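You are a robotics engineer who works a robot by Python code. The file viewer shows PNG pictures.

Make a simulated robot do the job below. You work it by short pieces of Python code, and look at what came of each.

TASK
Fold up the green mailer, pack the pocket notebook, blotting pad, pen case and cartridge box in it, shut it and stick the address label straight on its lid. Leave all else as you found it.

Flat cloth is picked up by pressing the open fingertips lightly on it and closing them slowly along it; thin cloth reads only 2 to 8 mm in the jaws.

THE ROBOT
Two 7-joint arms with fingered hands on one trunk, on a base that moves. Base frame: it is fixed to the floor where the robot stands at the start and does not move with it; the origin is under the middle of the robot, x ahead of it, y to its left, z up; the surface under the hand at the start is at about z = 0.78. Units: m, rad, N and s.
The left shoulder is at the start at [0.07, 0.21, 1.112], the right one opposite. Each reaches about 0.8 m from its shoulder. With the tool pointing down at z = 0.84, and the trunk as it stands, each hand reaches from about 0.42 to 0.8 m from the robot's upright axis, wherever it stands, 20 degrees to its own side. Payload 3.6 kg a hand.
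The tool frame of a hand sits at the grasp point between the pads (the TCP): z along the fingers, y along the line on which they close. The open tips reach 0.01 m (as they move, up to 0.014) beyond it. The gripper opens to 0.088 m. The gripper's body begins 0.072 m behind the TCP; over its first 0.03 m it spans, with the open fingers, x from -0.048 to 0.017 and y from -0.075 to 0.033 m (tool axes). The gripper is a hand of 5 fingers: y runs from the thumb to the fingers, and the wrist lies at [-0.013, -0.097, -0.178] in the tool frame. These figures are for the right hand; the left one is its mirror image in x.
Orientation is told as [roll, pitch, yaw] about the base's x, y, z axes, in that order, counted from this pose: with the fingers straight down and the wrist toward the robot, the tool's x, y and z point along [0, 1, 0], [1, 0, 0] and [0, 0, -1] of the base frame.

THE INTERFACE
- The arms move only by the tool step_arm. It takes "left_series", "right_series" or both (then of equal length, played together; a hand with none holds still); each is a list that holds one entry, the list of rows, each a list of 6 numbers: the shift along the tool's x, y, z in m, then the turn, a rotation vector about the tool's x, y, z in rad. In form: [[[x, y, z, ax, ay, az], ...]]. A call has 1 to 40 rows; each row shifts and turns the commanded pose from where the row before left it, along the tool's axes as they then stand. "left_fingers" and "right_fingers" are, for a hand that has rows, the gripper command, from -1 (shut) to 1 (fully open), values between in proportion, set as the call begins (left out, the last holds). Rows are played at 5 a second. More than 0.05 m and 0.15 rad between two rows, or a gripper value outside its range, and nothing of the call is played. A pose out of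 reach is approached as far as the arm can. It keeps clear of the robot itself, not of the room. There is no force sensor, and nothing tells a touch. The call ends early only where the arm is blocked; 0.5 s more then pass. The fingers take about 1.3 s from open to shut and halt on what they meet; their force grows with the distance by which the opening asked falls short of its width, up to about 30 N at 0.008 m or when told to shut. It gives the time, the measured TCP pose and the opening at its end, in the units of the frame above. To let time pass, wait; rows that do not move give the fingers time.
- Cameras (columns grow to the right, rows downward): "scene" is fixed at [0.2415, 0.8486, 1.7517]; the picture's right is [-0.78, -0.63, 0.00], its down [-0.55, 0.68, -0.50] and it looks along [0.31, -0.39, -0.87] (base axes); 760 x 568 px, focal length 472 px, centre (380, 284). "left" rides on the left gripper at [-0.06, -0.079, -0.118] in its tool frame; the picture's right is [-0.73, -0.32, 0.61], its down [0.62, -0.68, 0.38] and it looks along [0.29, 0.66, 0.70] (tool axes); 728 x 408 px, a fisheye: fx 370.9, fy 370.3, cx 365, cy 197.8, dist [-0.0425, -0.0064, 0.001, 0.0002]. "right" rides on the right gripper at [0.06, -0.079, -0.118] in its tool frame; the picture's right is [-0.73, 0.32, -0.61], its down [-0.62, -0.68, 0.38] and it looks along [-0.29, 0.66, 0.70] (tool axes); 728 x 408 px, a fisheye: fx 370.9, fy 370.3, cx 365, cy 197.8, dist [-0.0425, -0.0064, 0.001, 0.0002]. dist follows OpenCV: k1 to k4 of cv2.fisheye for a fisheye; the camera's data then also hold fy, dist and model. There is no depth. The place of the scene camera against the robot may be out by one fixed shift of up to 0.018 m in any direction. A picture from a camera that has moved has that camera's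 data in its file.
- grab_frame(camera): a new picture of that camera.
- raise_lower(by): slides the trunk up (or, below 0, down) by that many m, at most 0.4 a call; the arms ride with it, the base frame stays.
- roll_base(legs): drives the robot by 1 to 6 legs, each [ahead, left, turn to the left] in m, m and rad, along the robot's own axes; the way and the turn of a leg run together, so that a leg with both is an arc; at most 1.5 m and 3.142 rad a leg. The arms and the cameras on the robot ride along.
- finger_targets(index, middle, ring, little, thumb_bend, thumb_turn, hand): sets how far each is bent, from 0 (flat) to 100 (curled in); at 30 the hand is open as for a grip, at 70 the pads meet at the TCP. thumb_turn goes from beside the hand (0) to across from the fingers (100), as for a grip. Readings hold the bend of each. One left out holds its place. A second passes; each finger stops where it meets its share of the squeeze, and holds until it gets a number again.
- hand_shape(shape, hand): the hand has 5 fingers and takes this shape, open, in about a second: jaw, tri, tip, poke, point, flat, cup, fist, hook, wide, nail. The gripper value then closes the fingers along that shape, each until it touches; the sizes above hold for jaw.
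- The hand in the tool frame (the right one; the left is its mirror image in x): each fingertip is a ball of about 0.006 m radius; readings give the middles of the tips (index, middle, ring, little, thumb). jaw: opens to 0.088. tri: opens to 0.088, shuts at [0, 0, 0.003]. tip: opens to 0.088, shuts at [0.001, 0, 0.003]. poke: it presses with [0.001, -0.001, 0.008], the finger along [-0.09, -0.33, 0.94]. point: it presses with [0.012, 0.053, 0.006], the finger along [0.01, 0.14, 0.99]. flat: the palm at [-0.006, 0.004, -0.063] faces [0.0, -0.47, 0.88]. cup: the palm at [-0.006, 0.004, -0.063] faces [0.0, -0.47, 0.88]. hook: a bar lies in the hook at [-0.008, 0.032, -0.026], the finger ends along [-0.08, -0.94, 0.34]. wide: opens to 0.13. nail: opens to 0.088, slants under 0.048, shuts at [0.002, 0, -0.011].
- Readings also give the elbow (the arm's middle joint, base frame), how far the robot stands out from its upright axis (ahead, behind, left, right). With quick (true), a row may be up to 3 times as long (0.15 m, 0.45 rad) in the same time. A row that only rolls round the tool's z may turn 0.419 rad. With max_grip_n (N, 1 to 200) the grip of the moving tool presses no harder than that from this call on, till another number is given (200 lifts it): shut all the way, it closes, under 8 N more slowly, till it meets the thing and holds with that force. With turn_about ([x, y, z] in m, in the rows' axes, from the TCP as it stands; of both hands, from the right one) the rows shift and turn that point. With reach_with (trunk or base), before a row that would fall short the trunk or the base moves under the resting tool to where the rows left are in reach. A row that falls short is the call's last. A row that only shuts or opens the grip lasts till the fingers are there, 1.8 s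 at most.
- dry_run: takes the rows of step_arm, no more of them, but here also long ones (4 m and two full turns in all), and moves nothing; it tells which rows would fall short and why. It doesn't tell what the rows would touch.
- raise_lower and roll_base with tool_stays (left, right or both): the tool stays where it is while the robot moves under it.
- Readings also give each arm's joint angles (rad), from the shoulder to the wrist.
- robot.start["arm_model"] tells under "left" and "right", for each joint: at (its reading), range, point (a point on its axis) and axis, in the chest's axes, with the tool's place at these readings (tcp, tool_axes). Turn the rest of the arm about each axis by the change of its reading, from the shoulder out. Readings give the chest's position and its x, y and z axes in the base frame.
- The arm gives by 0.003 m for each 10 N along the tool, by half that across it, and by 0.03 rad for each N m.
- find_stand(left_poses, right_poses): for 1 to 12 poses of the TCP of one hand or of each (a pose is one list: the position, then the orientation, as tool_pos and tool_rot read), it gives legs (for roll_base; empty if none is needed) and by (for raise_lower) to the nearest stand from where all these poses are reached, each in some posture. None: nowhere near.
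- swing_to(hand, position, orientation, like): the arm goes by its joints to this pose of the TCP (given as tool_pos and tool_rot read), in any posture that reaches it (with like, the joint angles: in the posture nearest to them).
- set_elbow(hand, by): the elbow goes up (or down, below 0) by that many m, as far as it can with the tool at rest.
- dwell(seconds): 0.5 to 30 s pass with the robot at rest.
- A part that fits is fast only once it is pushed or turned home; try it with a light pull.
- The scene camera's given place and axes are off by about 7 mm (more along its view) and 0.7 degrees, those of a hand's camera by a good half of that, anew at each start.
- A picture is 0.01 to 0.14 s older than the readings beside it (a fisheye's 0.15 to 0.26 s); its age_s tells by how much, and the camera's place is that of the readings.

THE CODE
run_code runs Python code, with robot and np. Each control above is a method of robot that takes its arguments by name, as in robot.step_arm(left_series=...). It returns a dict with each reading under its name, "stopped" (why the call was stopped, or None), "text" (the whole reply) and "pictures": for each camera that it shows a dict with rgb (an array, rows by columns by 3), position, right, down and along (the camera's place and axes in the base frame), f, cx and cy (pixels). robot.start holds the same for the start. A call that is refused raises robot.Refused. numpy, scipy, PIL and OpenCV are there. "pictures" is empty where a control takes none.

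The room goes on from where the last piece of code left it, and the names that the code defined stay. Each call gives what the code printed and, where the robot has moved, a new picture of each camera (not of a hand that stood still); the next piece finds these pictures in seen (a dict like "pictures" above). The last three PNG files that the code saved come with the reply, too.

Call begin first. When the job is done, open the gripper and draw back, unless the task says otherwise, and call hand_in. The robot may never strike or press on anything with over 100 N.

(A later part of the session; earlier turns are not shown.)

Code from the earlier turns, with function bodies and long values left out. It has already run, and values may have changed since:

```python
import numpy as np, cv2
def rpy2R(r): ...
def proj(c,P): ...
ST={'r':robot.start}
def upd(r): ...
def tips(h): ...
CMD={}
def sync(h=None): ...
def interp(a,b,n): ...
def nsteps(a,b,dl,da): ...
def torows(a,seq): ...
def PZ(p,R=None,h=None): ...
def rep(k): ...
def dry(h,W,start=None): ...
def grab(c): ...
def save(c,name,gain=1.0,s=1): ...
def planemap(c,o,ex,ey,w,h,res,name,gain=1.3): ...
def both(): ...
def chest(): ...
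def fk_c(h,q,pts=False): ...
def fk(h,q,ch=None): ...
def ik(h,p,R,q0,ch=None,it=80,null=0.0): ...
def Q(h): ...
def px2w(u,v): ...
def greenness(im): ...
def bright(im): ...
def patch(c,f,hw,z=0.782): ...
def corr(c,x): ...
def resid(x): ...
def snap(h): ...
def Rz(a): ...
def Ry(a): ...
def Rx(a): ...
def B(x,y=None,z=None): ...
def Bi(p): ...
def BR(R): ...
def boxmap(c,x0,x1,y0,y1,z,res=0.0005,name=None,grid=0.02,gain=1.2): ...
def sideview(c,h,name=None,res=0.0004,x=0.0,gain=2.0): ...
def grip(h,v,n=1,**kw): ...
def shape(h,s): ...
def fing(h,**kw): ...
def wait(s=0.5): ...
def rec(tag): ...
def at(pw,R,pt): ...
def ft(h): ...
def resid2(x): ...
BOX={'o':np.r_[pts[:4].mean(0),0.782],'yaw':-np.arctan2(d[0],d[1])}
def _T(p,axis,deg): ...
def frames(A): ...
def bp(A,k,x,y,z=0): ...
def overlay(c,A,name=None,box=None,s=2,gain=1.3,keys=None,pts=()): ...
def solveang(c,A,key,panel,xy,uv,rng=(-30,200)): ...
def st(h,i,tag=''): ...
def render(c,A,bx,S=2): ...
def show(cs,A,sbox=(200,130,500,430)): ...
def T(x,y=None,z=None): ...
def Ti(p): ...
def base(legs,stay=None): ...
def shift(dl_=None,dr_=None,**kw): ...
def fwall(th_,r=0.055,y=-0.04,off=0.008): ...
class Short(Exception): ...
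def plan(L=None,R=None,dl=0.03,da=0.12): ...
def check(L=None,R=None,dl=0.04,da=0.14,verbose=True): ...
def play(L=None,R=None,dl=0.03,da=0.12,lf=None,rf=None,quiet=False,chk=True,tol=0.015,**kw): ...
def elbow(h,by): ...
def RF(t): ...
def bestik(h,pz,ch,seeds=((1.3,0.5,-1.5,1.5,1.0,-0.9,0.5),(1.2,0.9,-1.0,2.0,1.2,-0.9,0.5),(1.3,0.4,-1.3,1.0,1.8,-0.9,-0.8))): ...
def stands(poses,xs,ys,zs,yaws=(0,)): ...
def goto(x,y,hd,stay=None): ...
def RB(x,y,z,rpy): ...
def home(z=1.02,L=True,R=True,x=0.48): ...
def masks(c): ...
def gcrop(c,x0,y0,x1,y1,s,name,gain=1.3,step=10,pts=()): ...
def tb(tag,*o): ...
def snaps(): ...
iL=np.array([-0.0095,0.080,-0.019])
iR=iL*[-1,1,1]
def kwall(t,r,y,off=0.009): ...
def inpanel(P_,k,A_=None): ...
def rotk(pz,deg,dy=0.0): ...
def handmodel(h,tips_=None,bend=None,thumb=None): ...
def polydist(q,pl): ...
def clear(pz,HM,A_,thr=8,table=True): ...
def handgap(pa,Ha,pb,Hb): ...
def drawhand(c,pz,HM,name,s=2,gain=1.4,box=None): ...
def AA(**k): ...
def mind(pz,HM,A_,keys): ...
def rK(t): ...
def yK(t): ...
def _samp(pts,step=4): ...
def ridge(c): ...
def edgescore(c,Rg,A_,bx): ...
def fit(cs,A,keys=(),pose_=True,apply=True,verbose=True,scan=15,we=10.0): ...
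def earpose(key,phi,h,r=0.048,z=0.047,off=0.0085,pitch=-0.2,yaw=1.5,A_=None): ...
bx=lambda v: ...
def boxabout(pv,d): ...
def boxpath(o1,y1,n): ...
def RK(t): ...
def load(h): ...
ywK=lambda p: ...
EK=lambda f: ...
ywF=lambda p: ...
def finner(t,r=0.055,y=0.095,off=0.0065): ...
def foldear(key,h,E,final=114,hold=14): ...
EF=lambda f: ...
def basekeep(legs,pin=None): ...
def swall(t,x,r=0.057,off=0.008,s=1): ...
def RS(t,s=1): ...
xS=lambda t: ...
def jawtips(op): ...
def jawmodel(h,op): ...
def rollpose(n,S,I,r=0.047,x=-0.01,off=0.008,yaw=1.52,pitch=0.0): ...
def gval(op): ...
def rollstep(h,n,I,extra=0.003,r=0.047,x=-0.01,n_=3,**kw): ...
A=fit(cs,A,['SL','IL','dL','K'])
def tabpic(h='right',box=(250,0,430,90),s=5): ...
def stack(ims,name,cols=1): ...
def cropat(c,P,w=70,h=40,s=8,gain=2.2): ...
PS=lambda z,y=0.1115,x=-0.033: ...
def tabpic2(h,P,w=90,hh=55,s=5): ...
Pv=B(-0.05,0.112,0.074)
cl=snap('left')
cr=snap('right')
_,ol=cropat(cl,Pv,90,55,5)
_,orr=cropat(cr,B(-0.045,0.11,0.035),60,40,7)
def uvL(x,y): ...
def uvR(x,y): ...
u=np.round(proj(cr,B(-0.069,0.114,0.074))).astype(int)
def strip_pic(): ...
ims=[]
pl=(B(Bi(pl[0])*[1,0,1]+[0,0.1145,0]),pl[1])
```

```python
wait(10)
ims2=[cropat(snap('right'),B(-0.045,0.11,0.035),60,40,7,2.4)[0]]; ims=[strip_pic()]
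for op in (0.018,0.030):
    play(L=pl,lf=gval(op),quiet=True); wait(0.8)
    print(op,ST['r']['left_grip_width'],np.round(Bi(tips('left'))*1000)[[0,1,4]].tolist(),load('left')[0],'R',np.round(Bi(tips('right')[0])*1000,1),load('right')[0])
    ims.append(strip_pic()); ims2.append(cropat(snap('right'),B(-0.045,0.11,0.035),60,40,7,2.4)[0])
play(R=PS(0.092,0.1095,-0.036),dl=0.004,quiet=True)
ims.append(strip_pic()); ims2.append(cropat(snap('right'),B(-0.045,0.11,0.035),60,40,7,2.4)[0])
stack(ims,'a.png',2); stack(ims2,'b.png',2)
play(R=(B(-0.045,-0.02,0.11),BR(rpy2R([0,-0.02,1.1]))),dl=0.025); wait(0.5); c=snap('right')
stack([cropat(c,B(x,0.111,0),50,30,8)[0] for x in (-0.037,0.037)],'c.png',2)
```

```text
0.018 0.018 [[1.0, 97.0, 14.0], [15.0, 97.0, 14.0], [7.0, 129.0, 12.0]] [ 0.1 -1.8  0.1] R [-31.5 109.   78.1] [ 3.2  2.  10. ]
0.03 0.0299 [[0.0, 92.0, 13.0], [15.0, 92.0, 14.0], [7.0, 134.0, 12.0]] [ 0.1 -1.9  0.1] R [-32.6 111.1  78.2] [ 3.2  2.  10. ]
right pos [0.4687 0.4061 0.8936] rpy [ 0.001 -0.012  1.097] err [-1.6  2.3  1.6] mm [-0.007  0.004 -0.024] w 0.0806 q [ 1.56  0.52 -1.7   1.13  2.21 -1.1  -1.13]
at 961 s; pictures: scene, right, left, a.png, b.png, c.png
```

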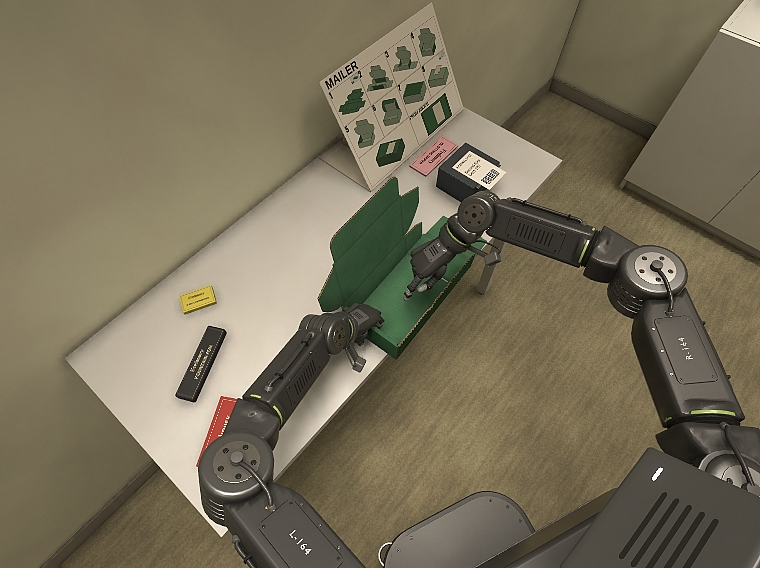

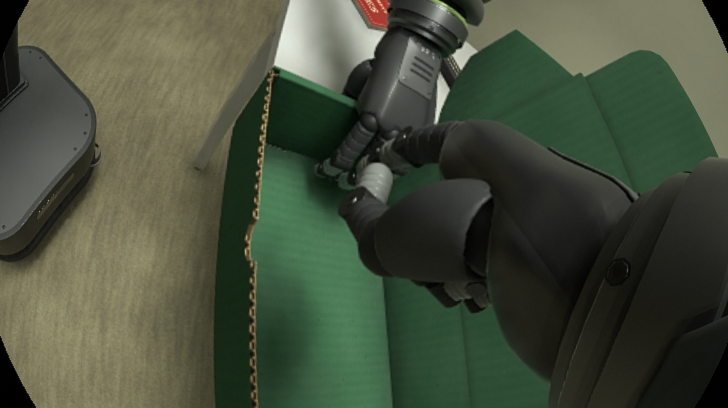

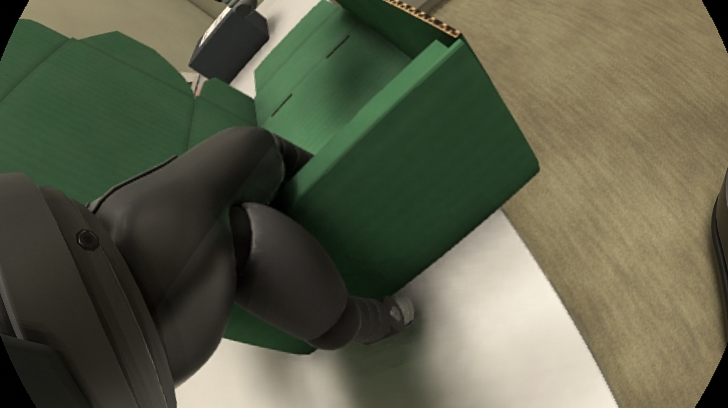

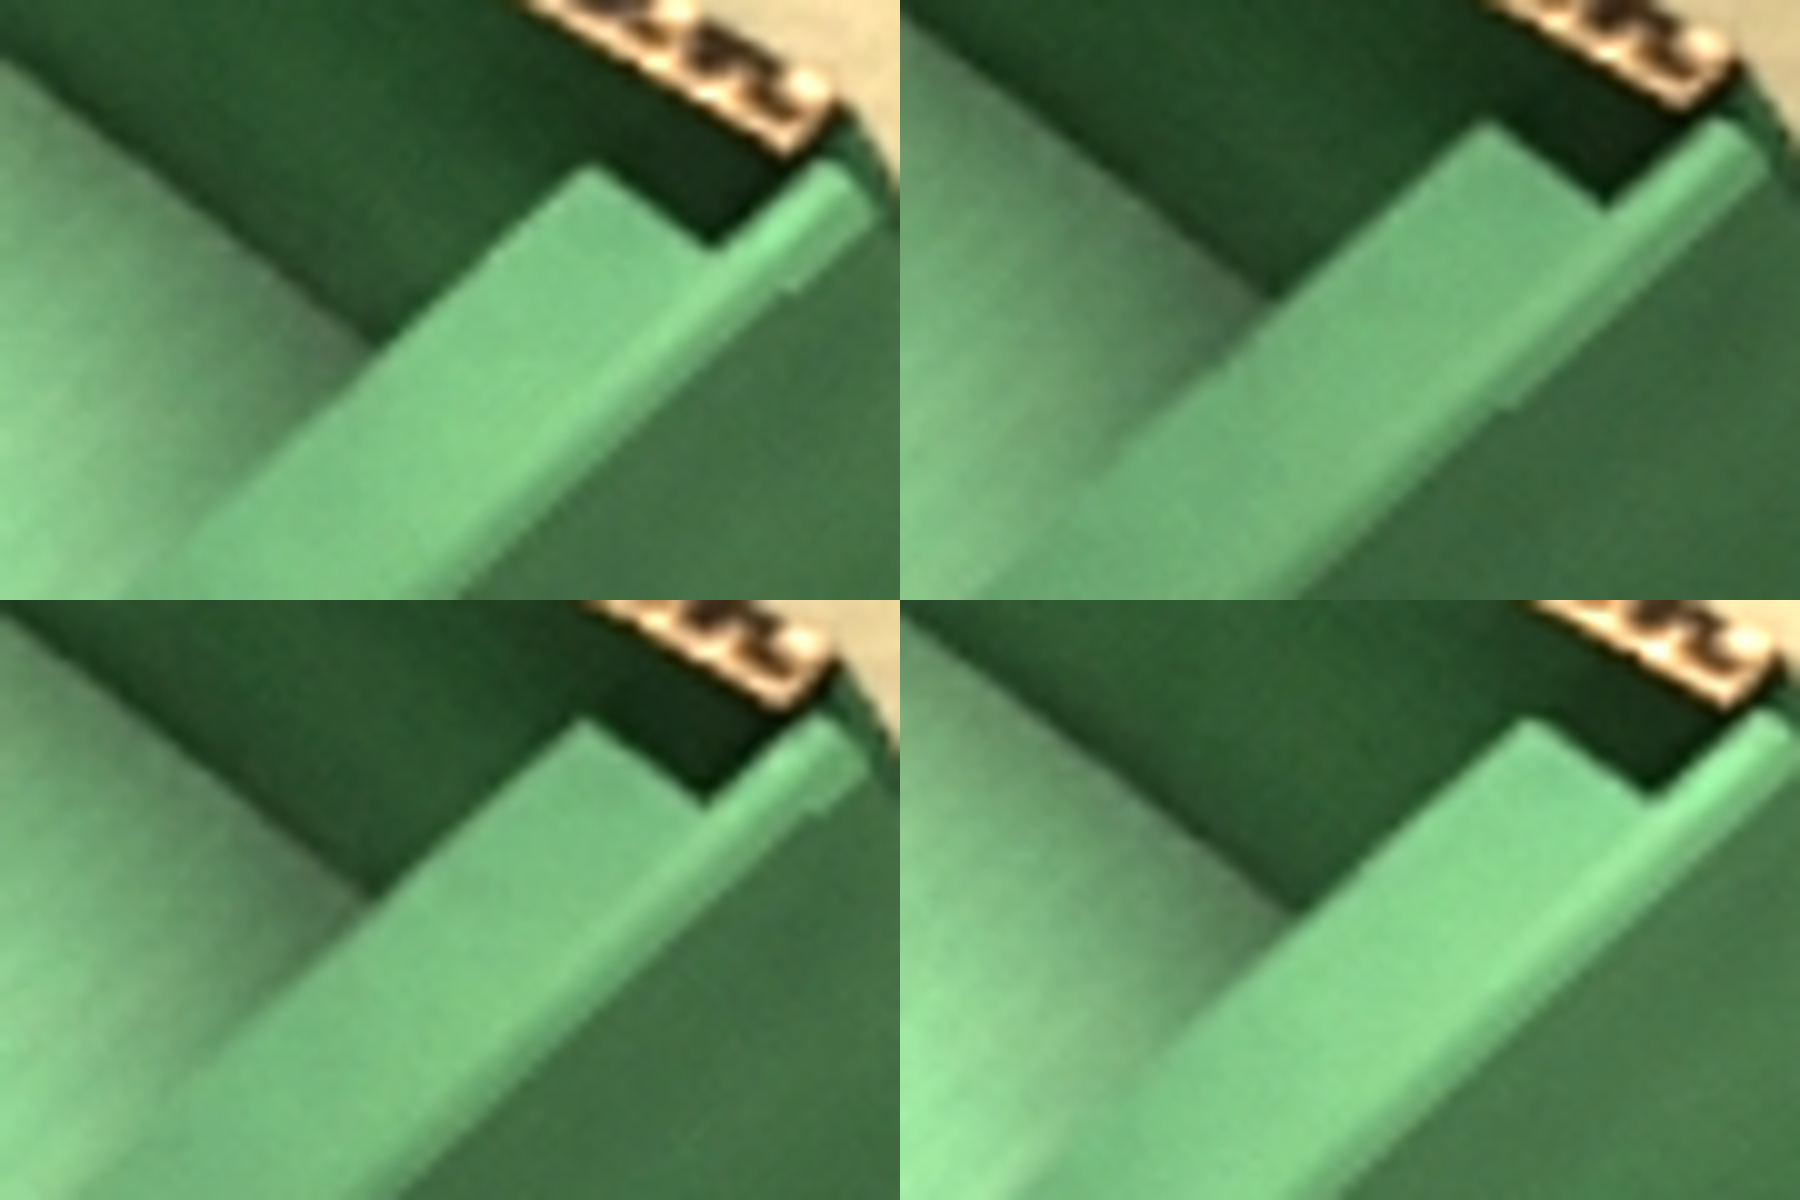

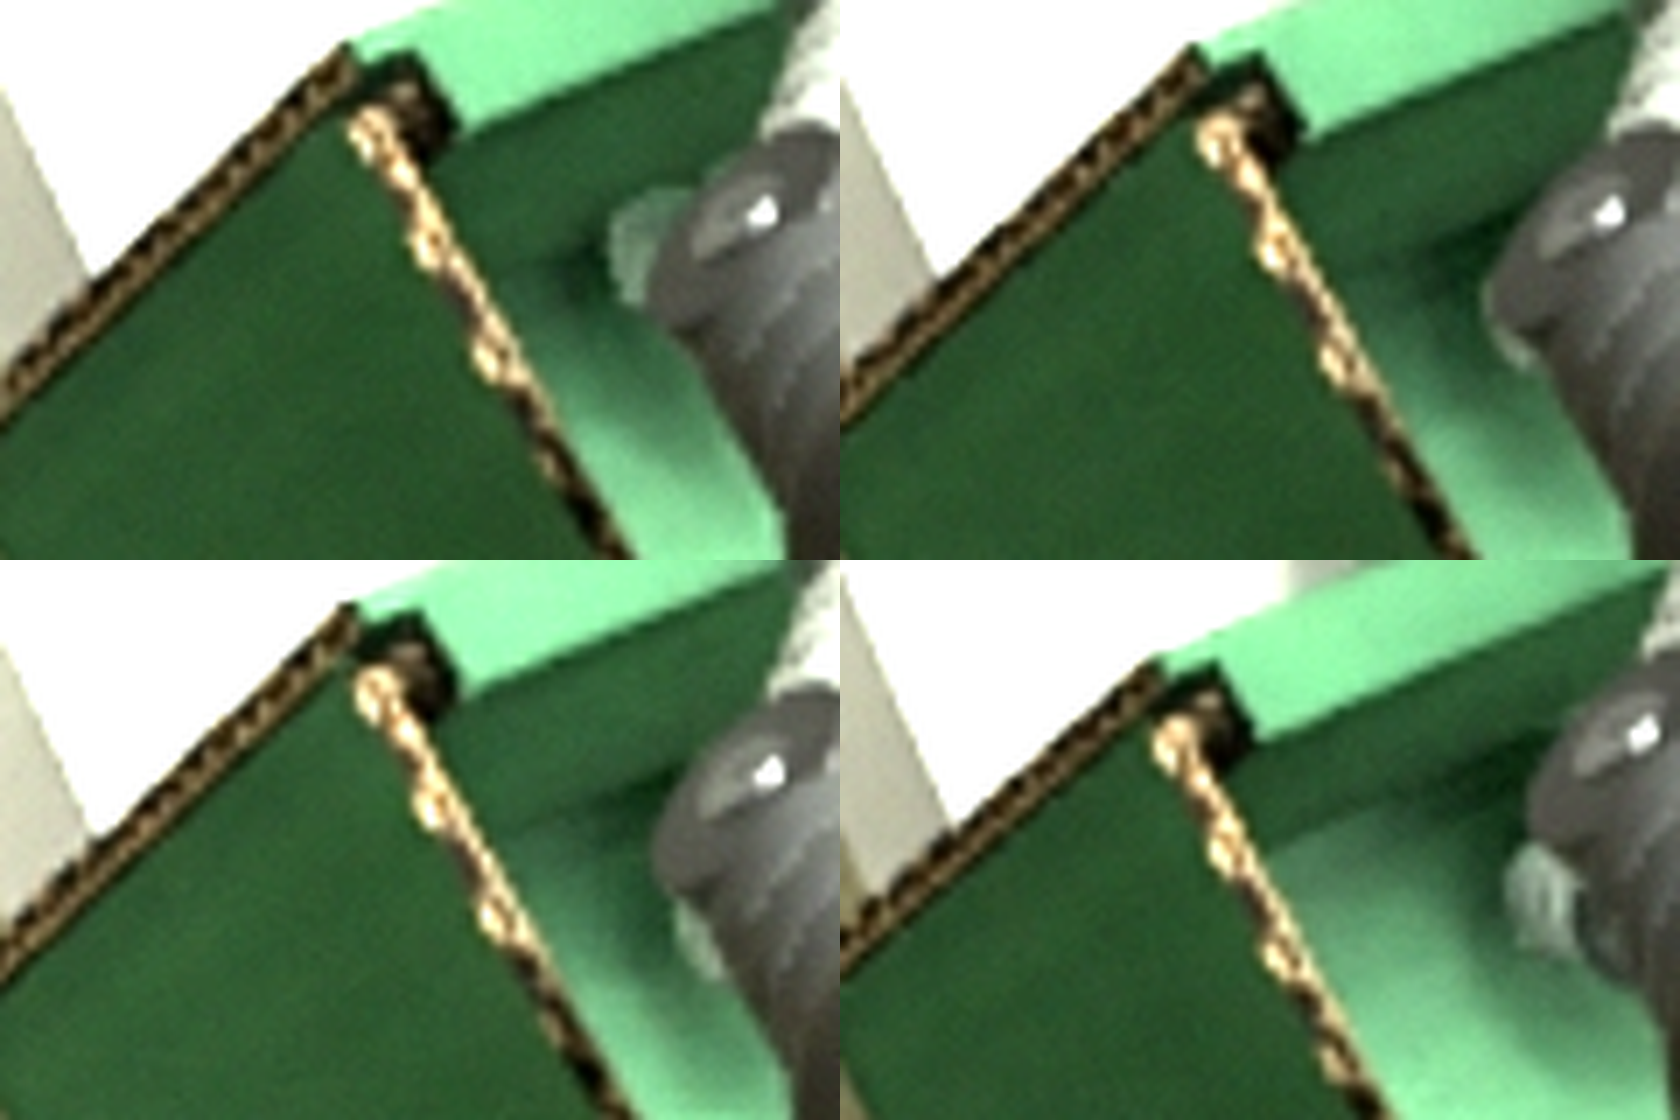

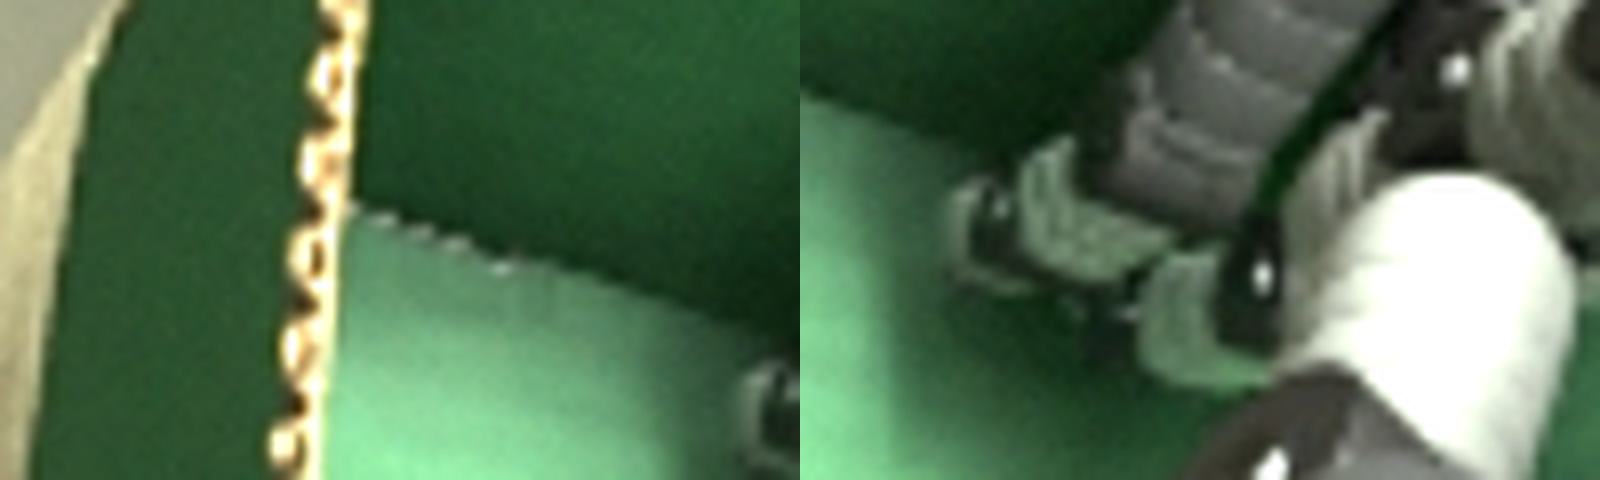

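```python
play(L=pl,lf=gval(0.045),quiet=True); wait(0.6)
play(L=[(pl[0]+[0,0,0.1],pl[1]),(pl[0]+[-0.03,0.04,0.12],pl[1])],dl=0.02)
shape('right','jaw')
play(R=(B(-0.02,-0.03,0.09),BR(rpy2R([0,-0.02,1.15]))),dl=0.025)
wait(3); cs=snaps(); A.update(SL=90,IL=180,dL=0,FL=90,KL=90); A.update(fit(cs,A,['F','K','SL','lid','WL'],scan=6))
show(cs,A)
stack([cropat(cs[2],B(x,0.111,0),50,30,8)[0] for x in (-0.037,0.037)],'a.png',2)
```

```text
left pos [0.4879 0.5761 0.9193] rpy [ 0.007 -0.063 -1.591] err [-1.  -3.2  1.3] mm [-0.003 -0.007 -0.002] w 0.0446 q [ 1.84  0.68 -2.    1.72  1.91 -0.6  -0.26]
right pos [0.4944 0.3944 0.8729] rpy [-0.006 -0.007  1.149] err [-1.1  0.1  0.9] mm [-0.014 -0.    -0.022] w 0.081 q [ 1.5   0.37 -1.66  0.83  2.23 -1.21 -1.31]
box [0.5138 0.4247 0.0173] {'F': 89.0, 'K': 84.5, 'SL': 90.8, 'lid': -0.0, 'WL': 9.4}
at 971 s; pictures: scene, right, left, b.png, c.png, a.png
```

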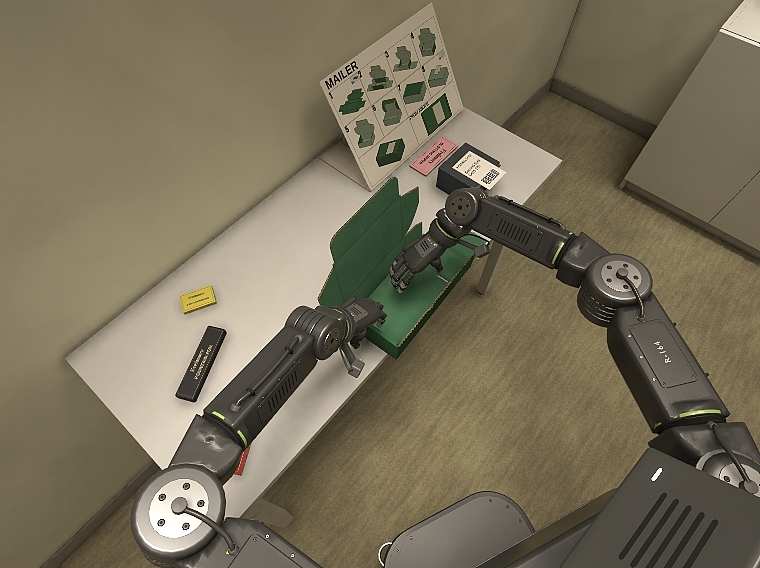

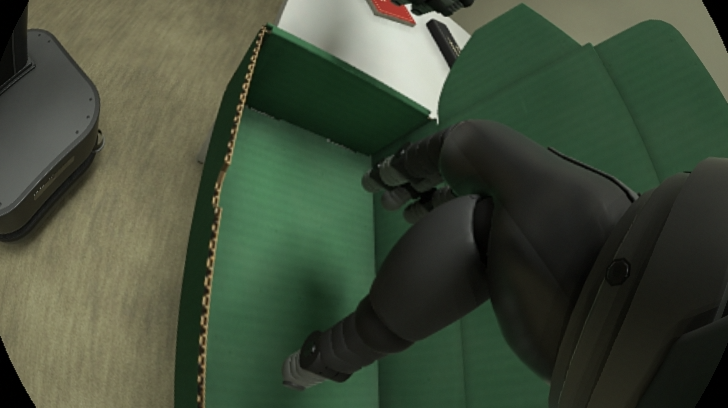

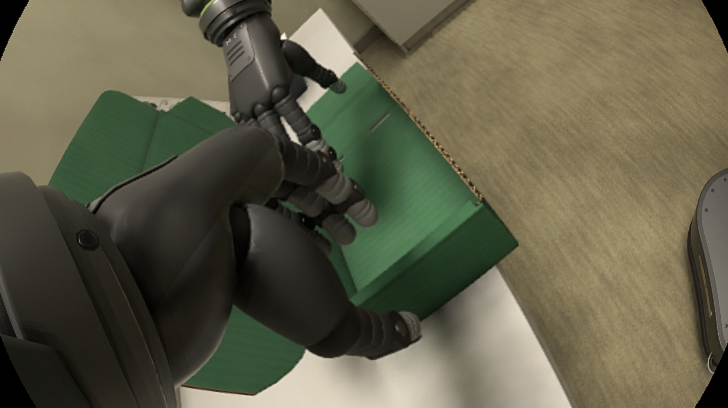

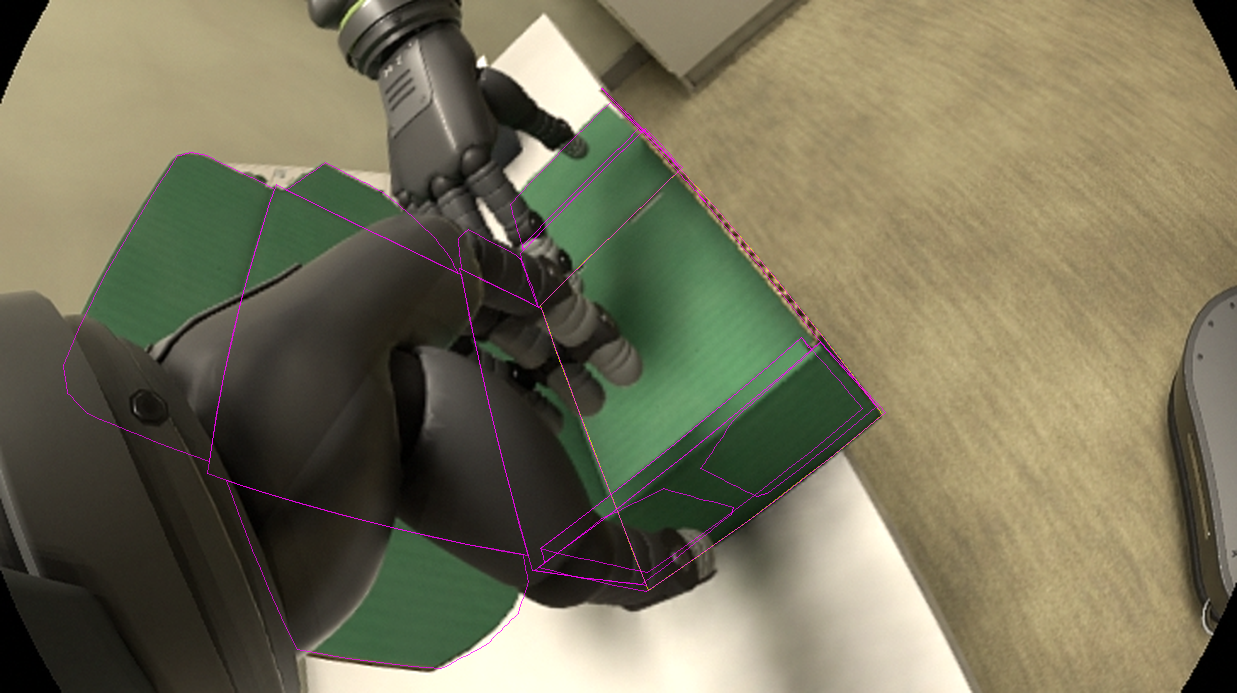

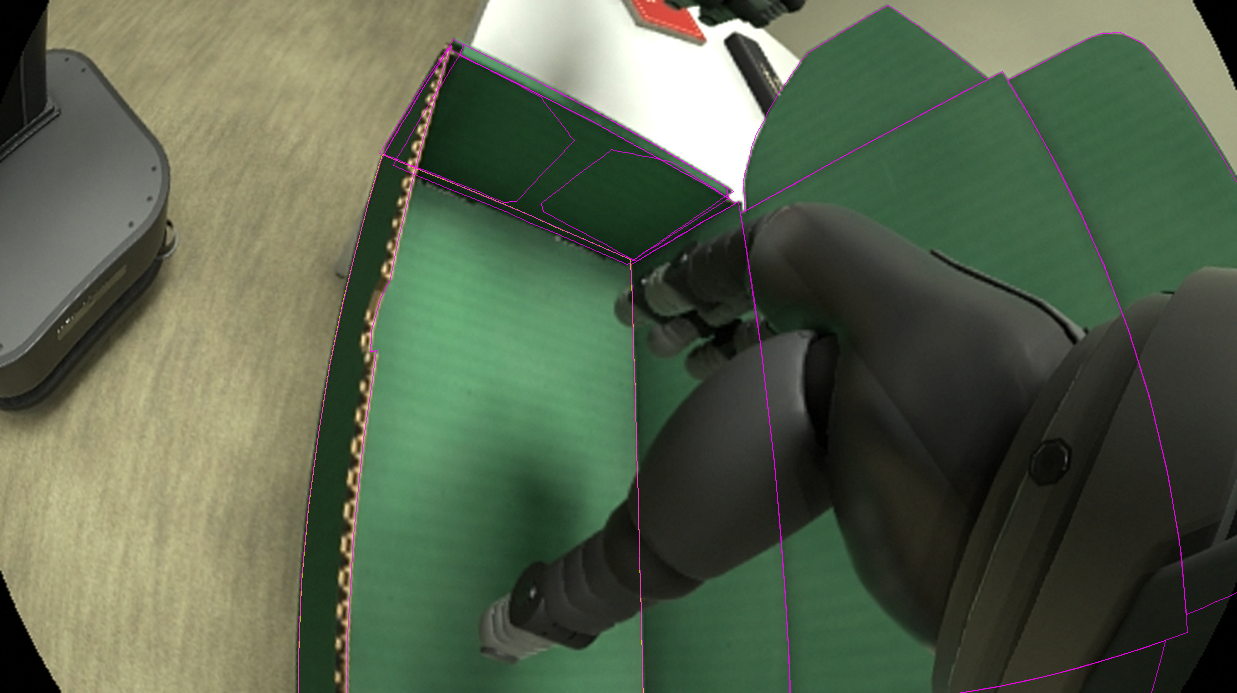

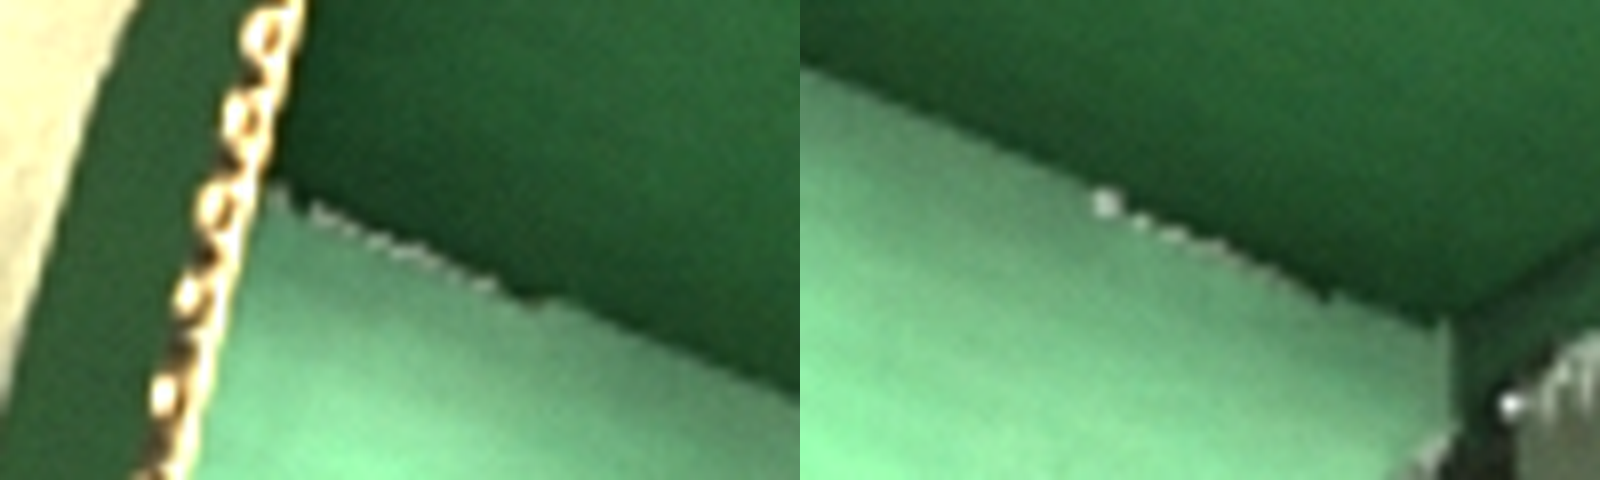

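```python
play(R=(B(-0.06,-0.14,0.16),BR(rpy2R([0,-0.02,0.7]))),dl=0.03)
Rg=rpy2R([0,-0.03,-1.62])
gp=np.array([-0.006,0.1135,0.048])
play(L=[(B(gp+[0,0,0.055]),BR(Rg)),(B(gp),BR(Rg))],lf=gval(0.04),dl=0.02)
play(L=(B(gp),BR(Rg)),lf=gval(0.006),quiet=True); wait(1.0)
print(ST['r']['left_grip_width'],np.round(Bi(tips('left'))*1000)[[0,1,2,4]].tolist(),load('left'))
cs=snaps(); A.update(fit(cs,A,['SL'],scan=3))
gL=(Bi(CMD['left'][0]),Rz(-BOX['yaw'])@CMD['left'][1])
o1=T(np.array([-0.119,0.0,0])); print(o1)
path=boxpath(np.array([o1[0],o1[1],BOX['o'][2]]),-0.085,9)
play(L=[(o+Rz(y)@gL[0],Rz(y)@gL[1]) for o,y in path[1:]],dl=0.008)
BOX['o'],BOX['yaw']=path[-1][0].copy(),path[-1][1]
cs=snaps(); A.update(fit(cs,A,['SL'],scan=3)); A.update(fit(cs,A,['SL','K'],scan=3)); show(cs,A)
```

```text
right pos [0.4524 0.2852 0.943 ] rpy [-0.007 -0.013  0.694] err [-3.8  1.5  1. ] mm [-0.01   0.001 -0.023] w 0.081 q [ 1.7   0.7  -1.77  1.09  2.22 -1.07 -0.93]
left pos [0.5048 0.5366 0.8304] rpy [ 0.001 -0.03  -1.602] err [-1.  -1.5  0.4] mm [-0.    -0.001  0.001] w 0.0403 q [ 1.62  0.5  -1.98  1.45  1.92 -0.55 -0.4 ]
0.0073 [[-13.0, 104.0, 46.0], [2.0, 104.0, 46.0], [16.0, 104.0, 49.0], [-7.0, 122.0, 47.0]] (array([-1.2, -1.4,  0.4]), array([-0., -0., -1.]))
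box [0.5175 0.424  0.0548] {'SL': 89.2}
[0.5129 0.4649 0.782 ]
left pos [0.5172 0.5777 0.8305] rpy [ 0.004 -0.028 -1.743] err [-0.  -1.9  0.5] mm [ 0.001 -0.004 -0.   ] w 0.0068 q [ 1.55  0.62 -1.86  1.45  2.02 -0.69 -0.71]
box [ 0.5178  0.4645 -0.0456] {'SL': 88.9}
box [ 0.5178  0.4645 -0.0456] {'SL': 88.9, 'K': 84.5}
at 984 s; pictures: scene, right, left, a.png, b.png, c.png
```

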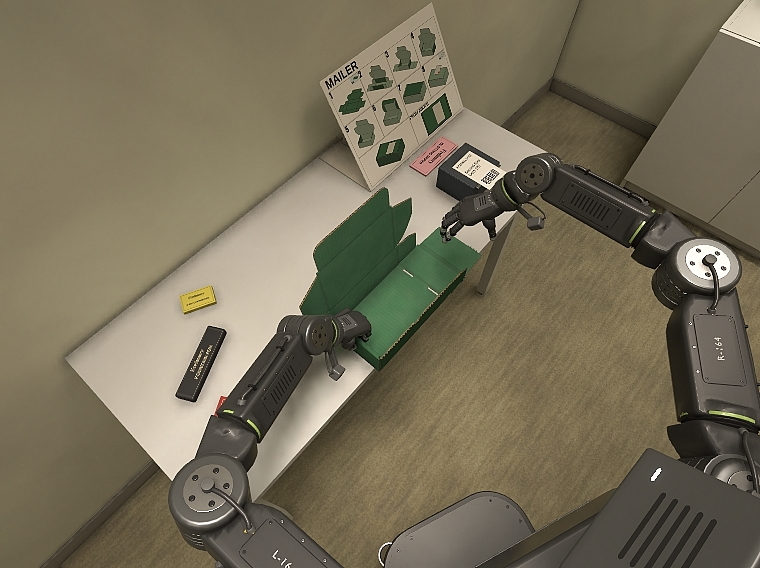

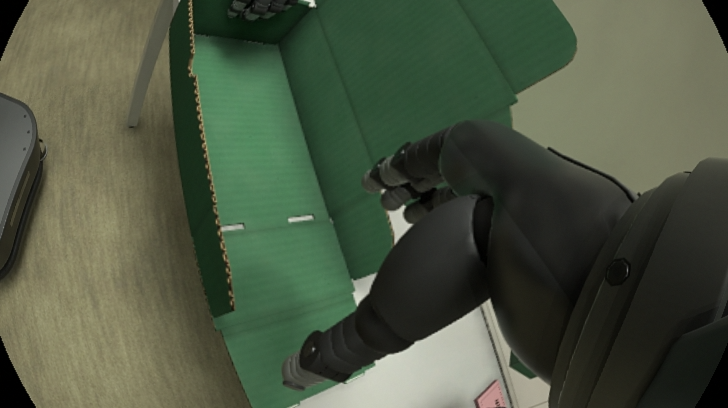

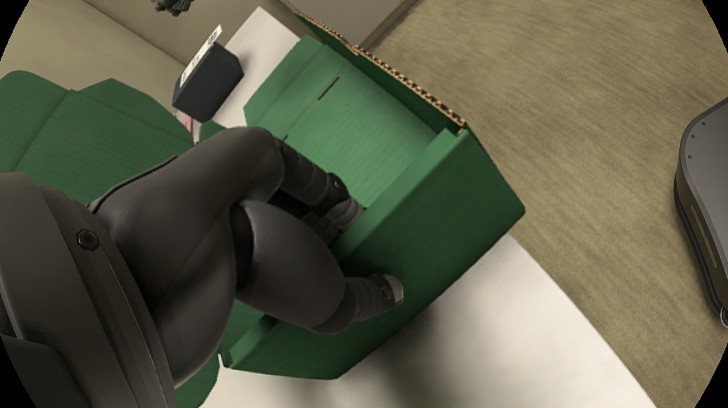

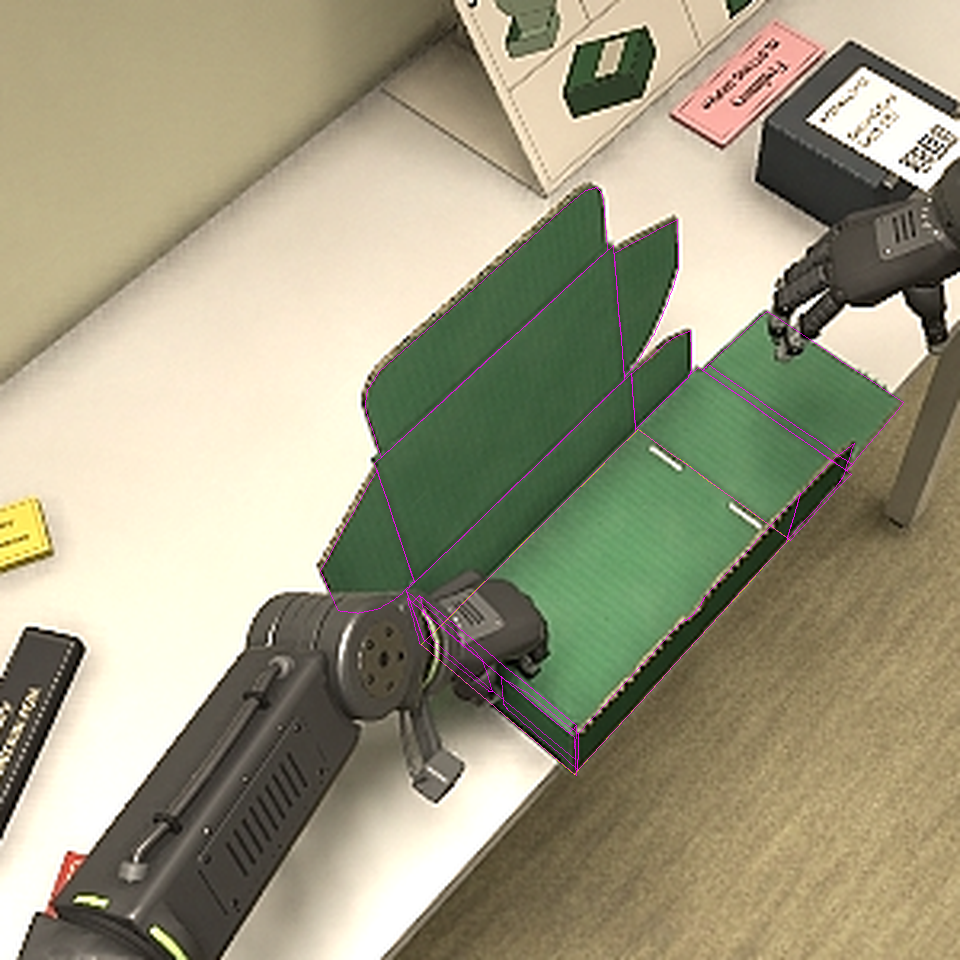

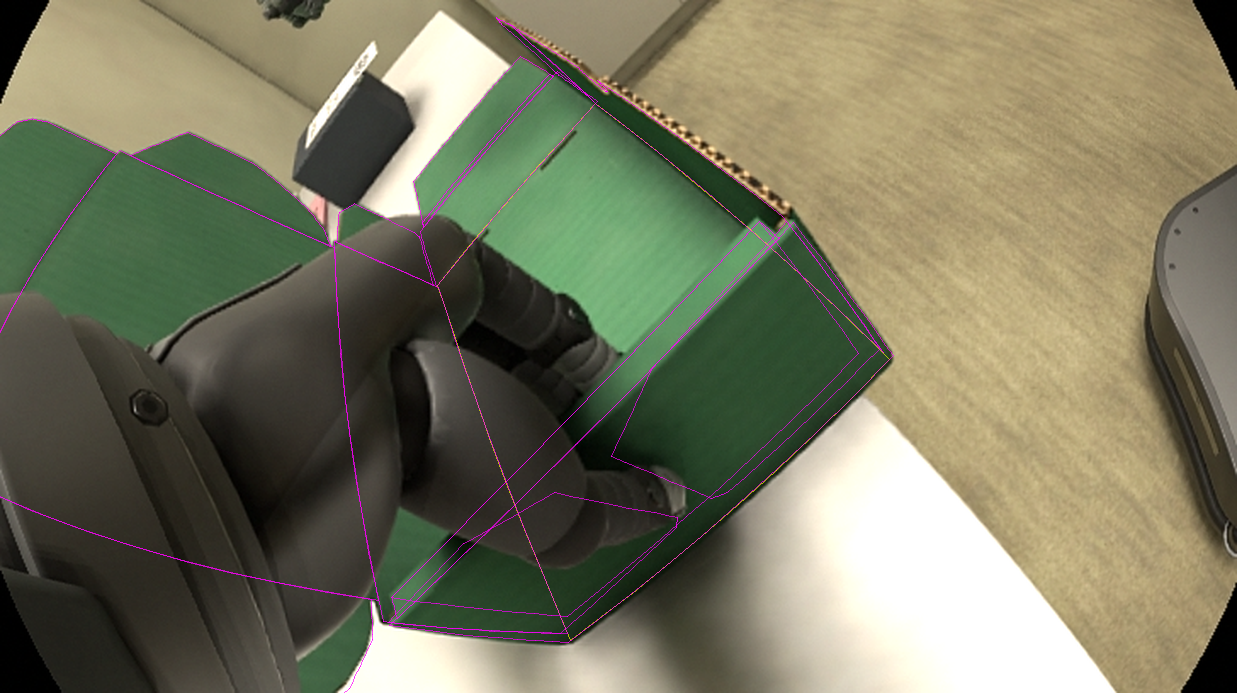

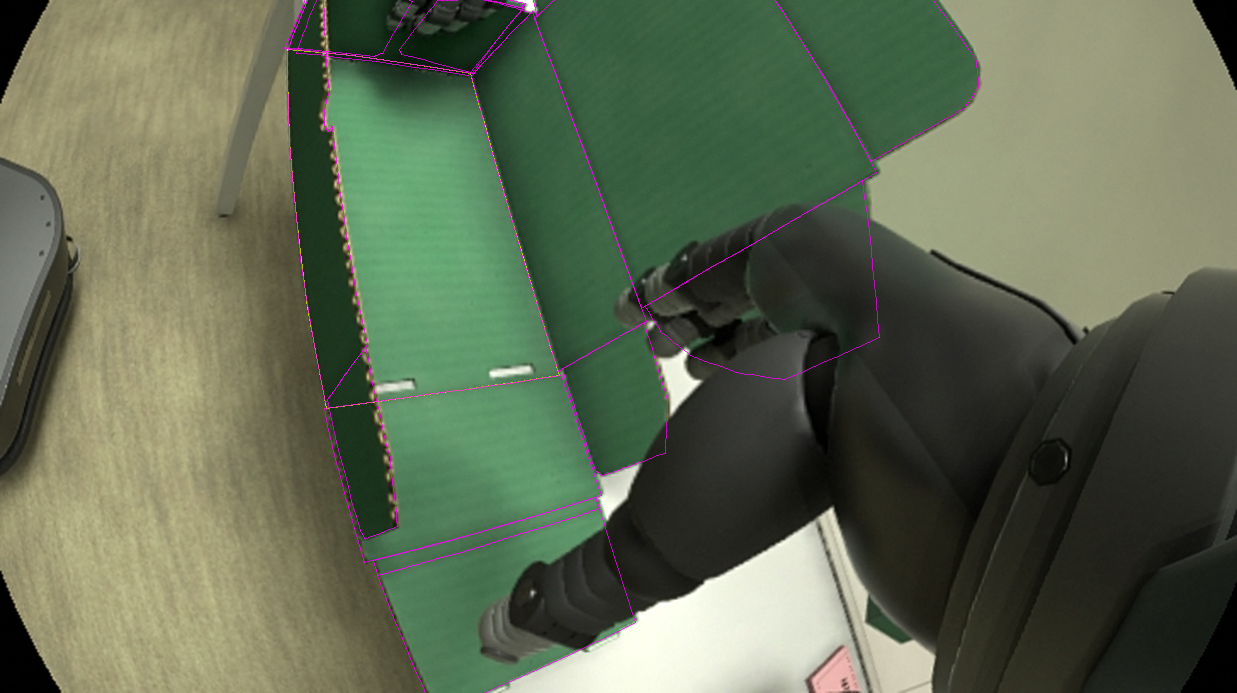

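```python
gL=(Bi(CMD['left'][0]),Rz(-BOX['yaw'])@CMD['left'][1])
path=boxpath(np.array([0.510,0.4645,BOX['o'][2]]),-0.090,5)
play(L=[(o+Rz(y)@gL[0],Rz(y)@gL[1]) for o,y in path[1:]],dl=0.004)
BOX['o'],BOX['yaw']=path[-1][0].copy(),path[-1][1]
play(L=CMD['left'],lf=gval(0.04),quiet=True); wait(0.7)
play(L=(CMD['left'][0]+[-0.01,0,0.075],CMD['left'][1]),dl=0.02,quiet=True)
cs=snaps(); A.update(fit(cs,A,['SL'],scan=3)); A.update(fit(cs,A,['SL','K','F','WL'],scan=3))
print('overhang right panel',Ti(B(-0.0728,-0.175,0))[0]+0.1705,'centre',Ti(B(-0.0728,0,0))[0]+0.1705)
print(ywK(np.array([0,40,100])),ywF(np.array([0,40,100])),iL,iR)
print(ST['r']['robot x, y, heading'],ST['r']['chest position'],ST['r']['stands out'])
```

```text
left pos [0.5144 0.5778 0.831 ] rpy [ 0.    -0.026 -1.787] err [-0.1 -1.7  1. ] mm [ 0.004 -0.001 -0.   ] w 0.0068 q [ 1.53  0.61 -1.83  1.43  2.04 -0.73 -0.77]
box [ 0.5168  0.4641 -0.0393] {'SL': 88.5}
box [ 0.5168  0.4641 -0.0393] {'SL': 88.5, 'K': 84.5, 'F': 89.0, 'WL': 12.4}
overhang right panel -0.017798114434214807 centre -0.017422679245670647
[1.62 1.5  1.2 ] [1.2    1.2667 1.3   ] [-0.0095  0.08   -0.019 ] [ 0.0095  0.08   -0.019 ]
[-0.0242, 0.7579, -0.463] [-0.0207, 0.7567, 1.1152] [0.697, 0.267, 0.445, 0.454]
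at 992 s; pictures: scene, left
```

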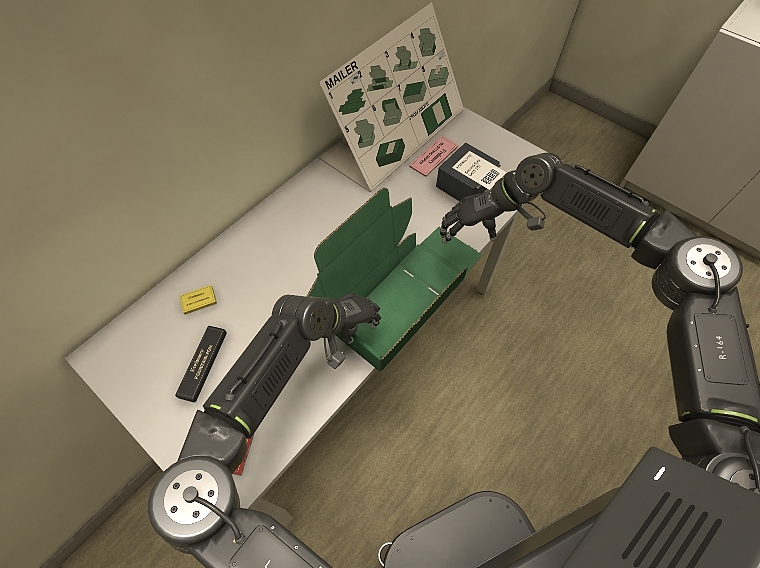

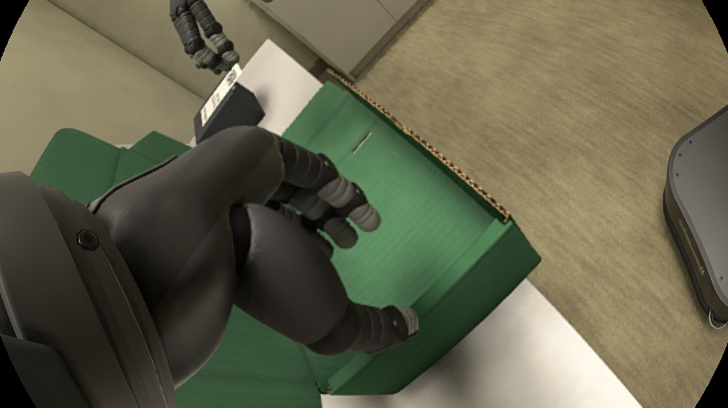

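```python
EKr=lambda f:earpose('KR',f,'right',yaw=ywK(f),z=0.02,pitch=0.1,r=0.05)
EFr=lambda f:earpose('FR',f,'right',yaw=ywF(f),z=0.018,pitch=0.13,r=0.052)
PINL=lambda z=0.003:(B(-0.003,0.045,z),BR(rpy2R([0,-0.02,-1.0])))
poses=[('left',PINL()),('right',EKr(0)),('right',EKr(113)),('right',EFr(0)),('right',EFr(113)),('right',at(swall(0,-0.0635,s=-1),RS(0,-1),iR)),('right',at(swall(90,-0.04,s=-1),RS(90,-1),iR)),('right',rollpose('R',90,60)[0]),('right',rollpose('R',90,180)[0])]
stands(poses,[-0.08,-0.04,0.0],[0.12,0.18,0.24],[1.115],[0.25,0.4])
```

```text
(0.290736137171147, -0.04, 0.24, 1.115, 0.25, array([0.42, 0.29, 0.53, 0.43, 0.5 , 0.3 , 0.65, 0.44, 0.54]))
(0.24367911749635374, -0.04, 0.24, 1.115, 0.4, array([0.35, 0.35, 0.55, 0.32, 0.53, 0.24, 0.52, 0.46, 0.59]))
(0.24356506511868536, 0.0, 0.24, 1.115, 0.25, array([0.49, 0.37, 0.52, 0.29, 0.49, 0.24, 0.49, 0.47, 0.57]))
(0.23265089543524464, -0.04, 0.18, 1.115, 0.25, array([0.33, 0.3 , 0.51, 0.45, 0.49, 0.23, 0.69, 0.44, 0.54]))
(0.20726188183860716, -0.04, 0.12, 1.115, 0.25, array([0.21, 0.29, 0.51, 0.43, 0.48, 0.22, 0.66, 0.44, 0.51]))
(0.19073360581736765, -0.04, 0.18, 1.115, 0.4, array([0.24, 0.37, 0.53, 0.4 , 0.5 , 0.19, 0.59, 0.46, 0.57]))
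(0.16995825928217734, 0.0, 0.18, 1.115, 0.25, array([0.41, 0.38, 0.5 , 0.39, 0.47, 0.17, 0.58, 0.47, 0.56]))
(0.16788148016952542, 0.0, 0.24, 1.115, 0.4, array([0.42, 0.43, 0.54, 0.18, 0.51, 0.17, 0.37, 0.48, 0.6 ]))
at 992 s; pictures: none, as the robot has not moved
```

```python
play(L=(CMD['left'][0]+[-0.06,0.01,0.04],BR(rpy2R([0,-0.1,-1.3]))),dl=0.03,quiet=True)
play(L=RB(0.44,0.22,0.98,[0,-0.2,-0.6]),R=RB(0.44,-0.22,0.98,[0,-0.2,0.6]),dl=0.04,da=0.14)
base([[0,0,0.463]]); goto(-0.03,0.23,0.28)
cs=snaps(); A.update(fit(cs,A,['K','F','WL'],scan=3)); show(cs,A)
```

```text
left pos [0.4684 0.7564 0.9822] rpy [ 0.005 -0.204 -1.067] err [ 0.7 -1.8  2.2] mm [-0.001 -0.006 -0.003] w 0.0385 q [ 2.17  1.42 -2.11  2.34  1.34 -0.74  0.43]
right pos [0.2729 0.3708 0.98  ] rpy [-0.013 -0.2    0.114] err [1.7 6.3 0. ] mm [-0.013 -0.002 -0.026] w 0.081 q [ 1.99  1.45 -1.92  2.38  1.27 -0.81  0.51]
 [-0.026, 0.7579, 0.016]
 [-0.0288, 0.2237, 0.275]
box [ 0.5168  0.463  -0.0393] {'K': 84.5, 'F': 89.0, 'WL': 10.9}
at 1004 s; pictures: scene, right, left, a.png, b.png, c.png
```

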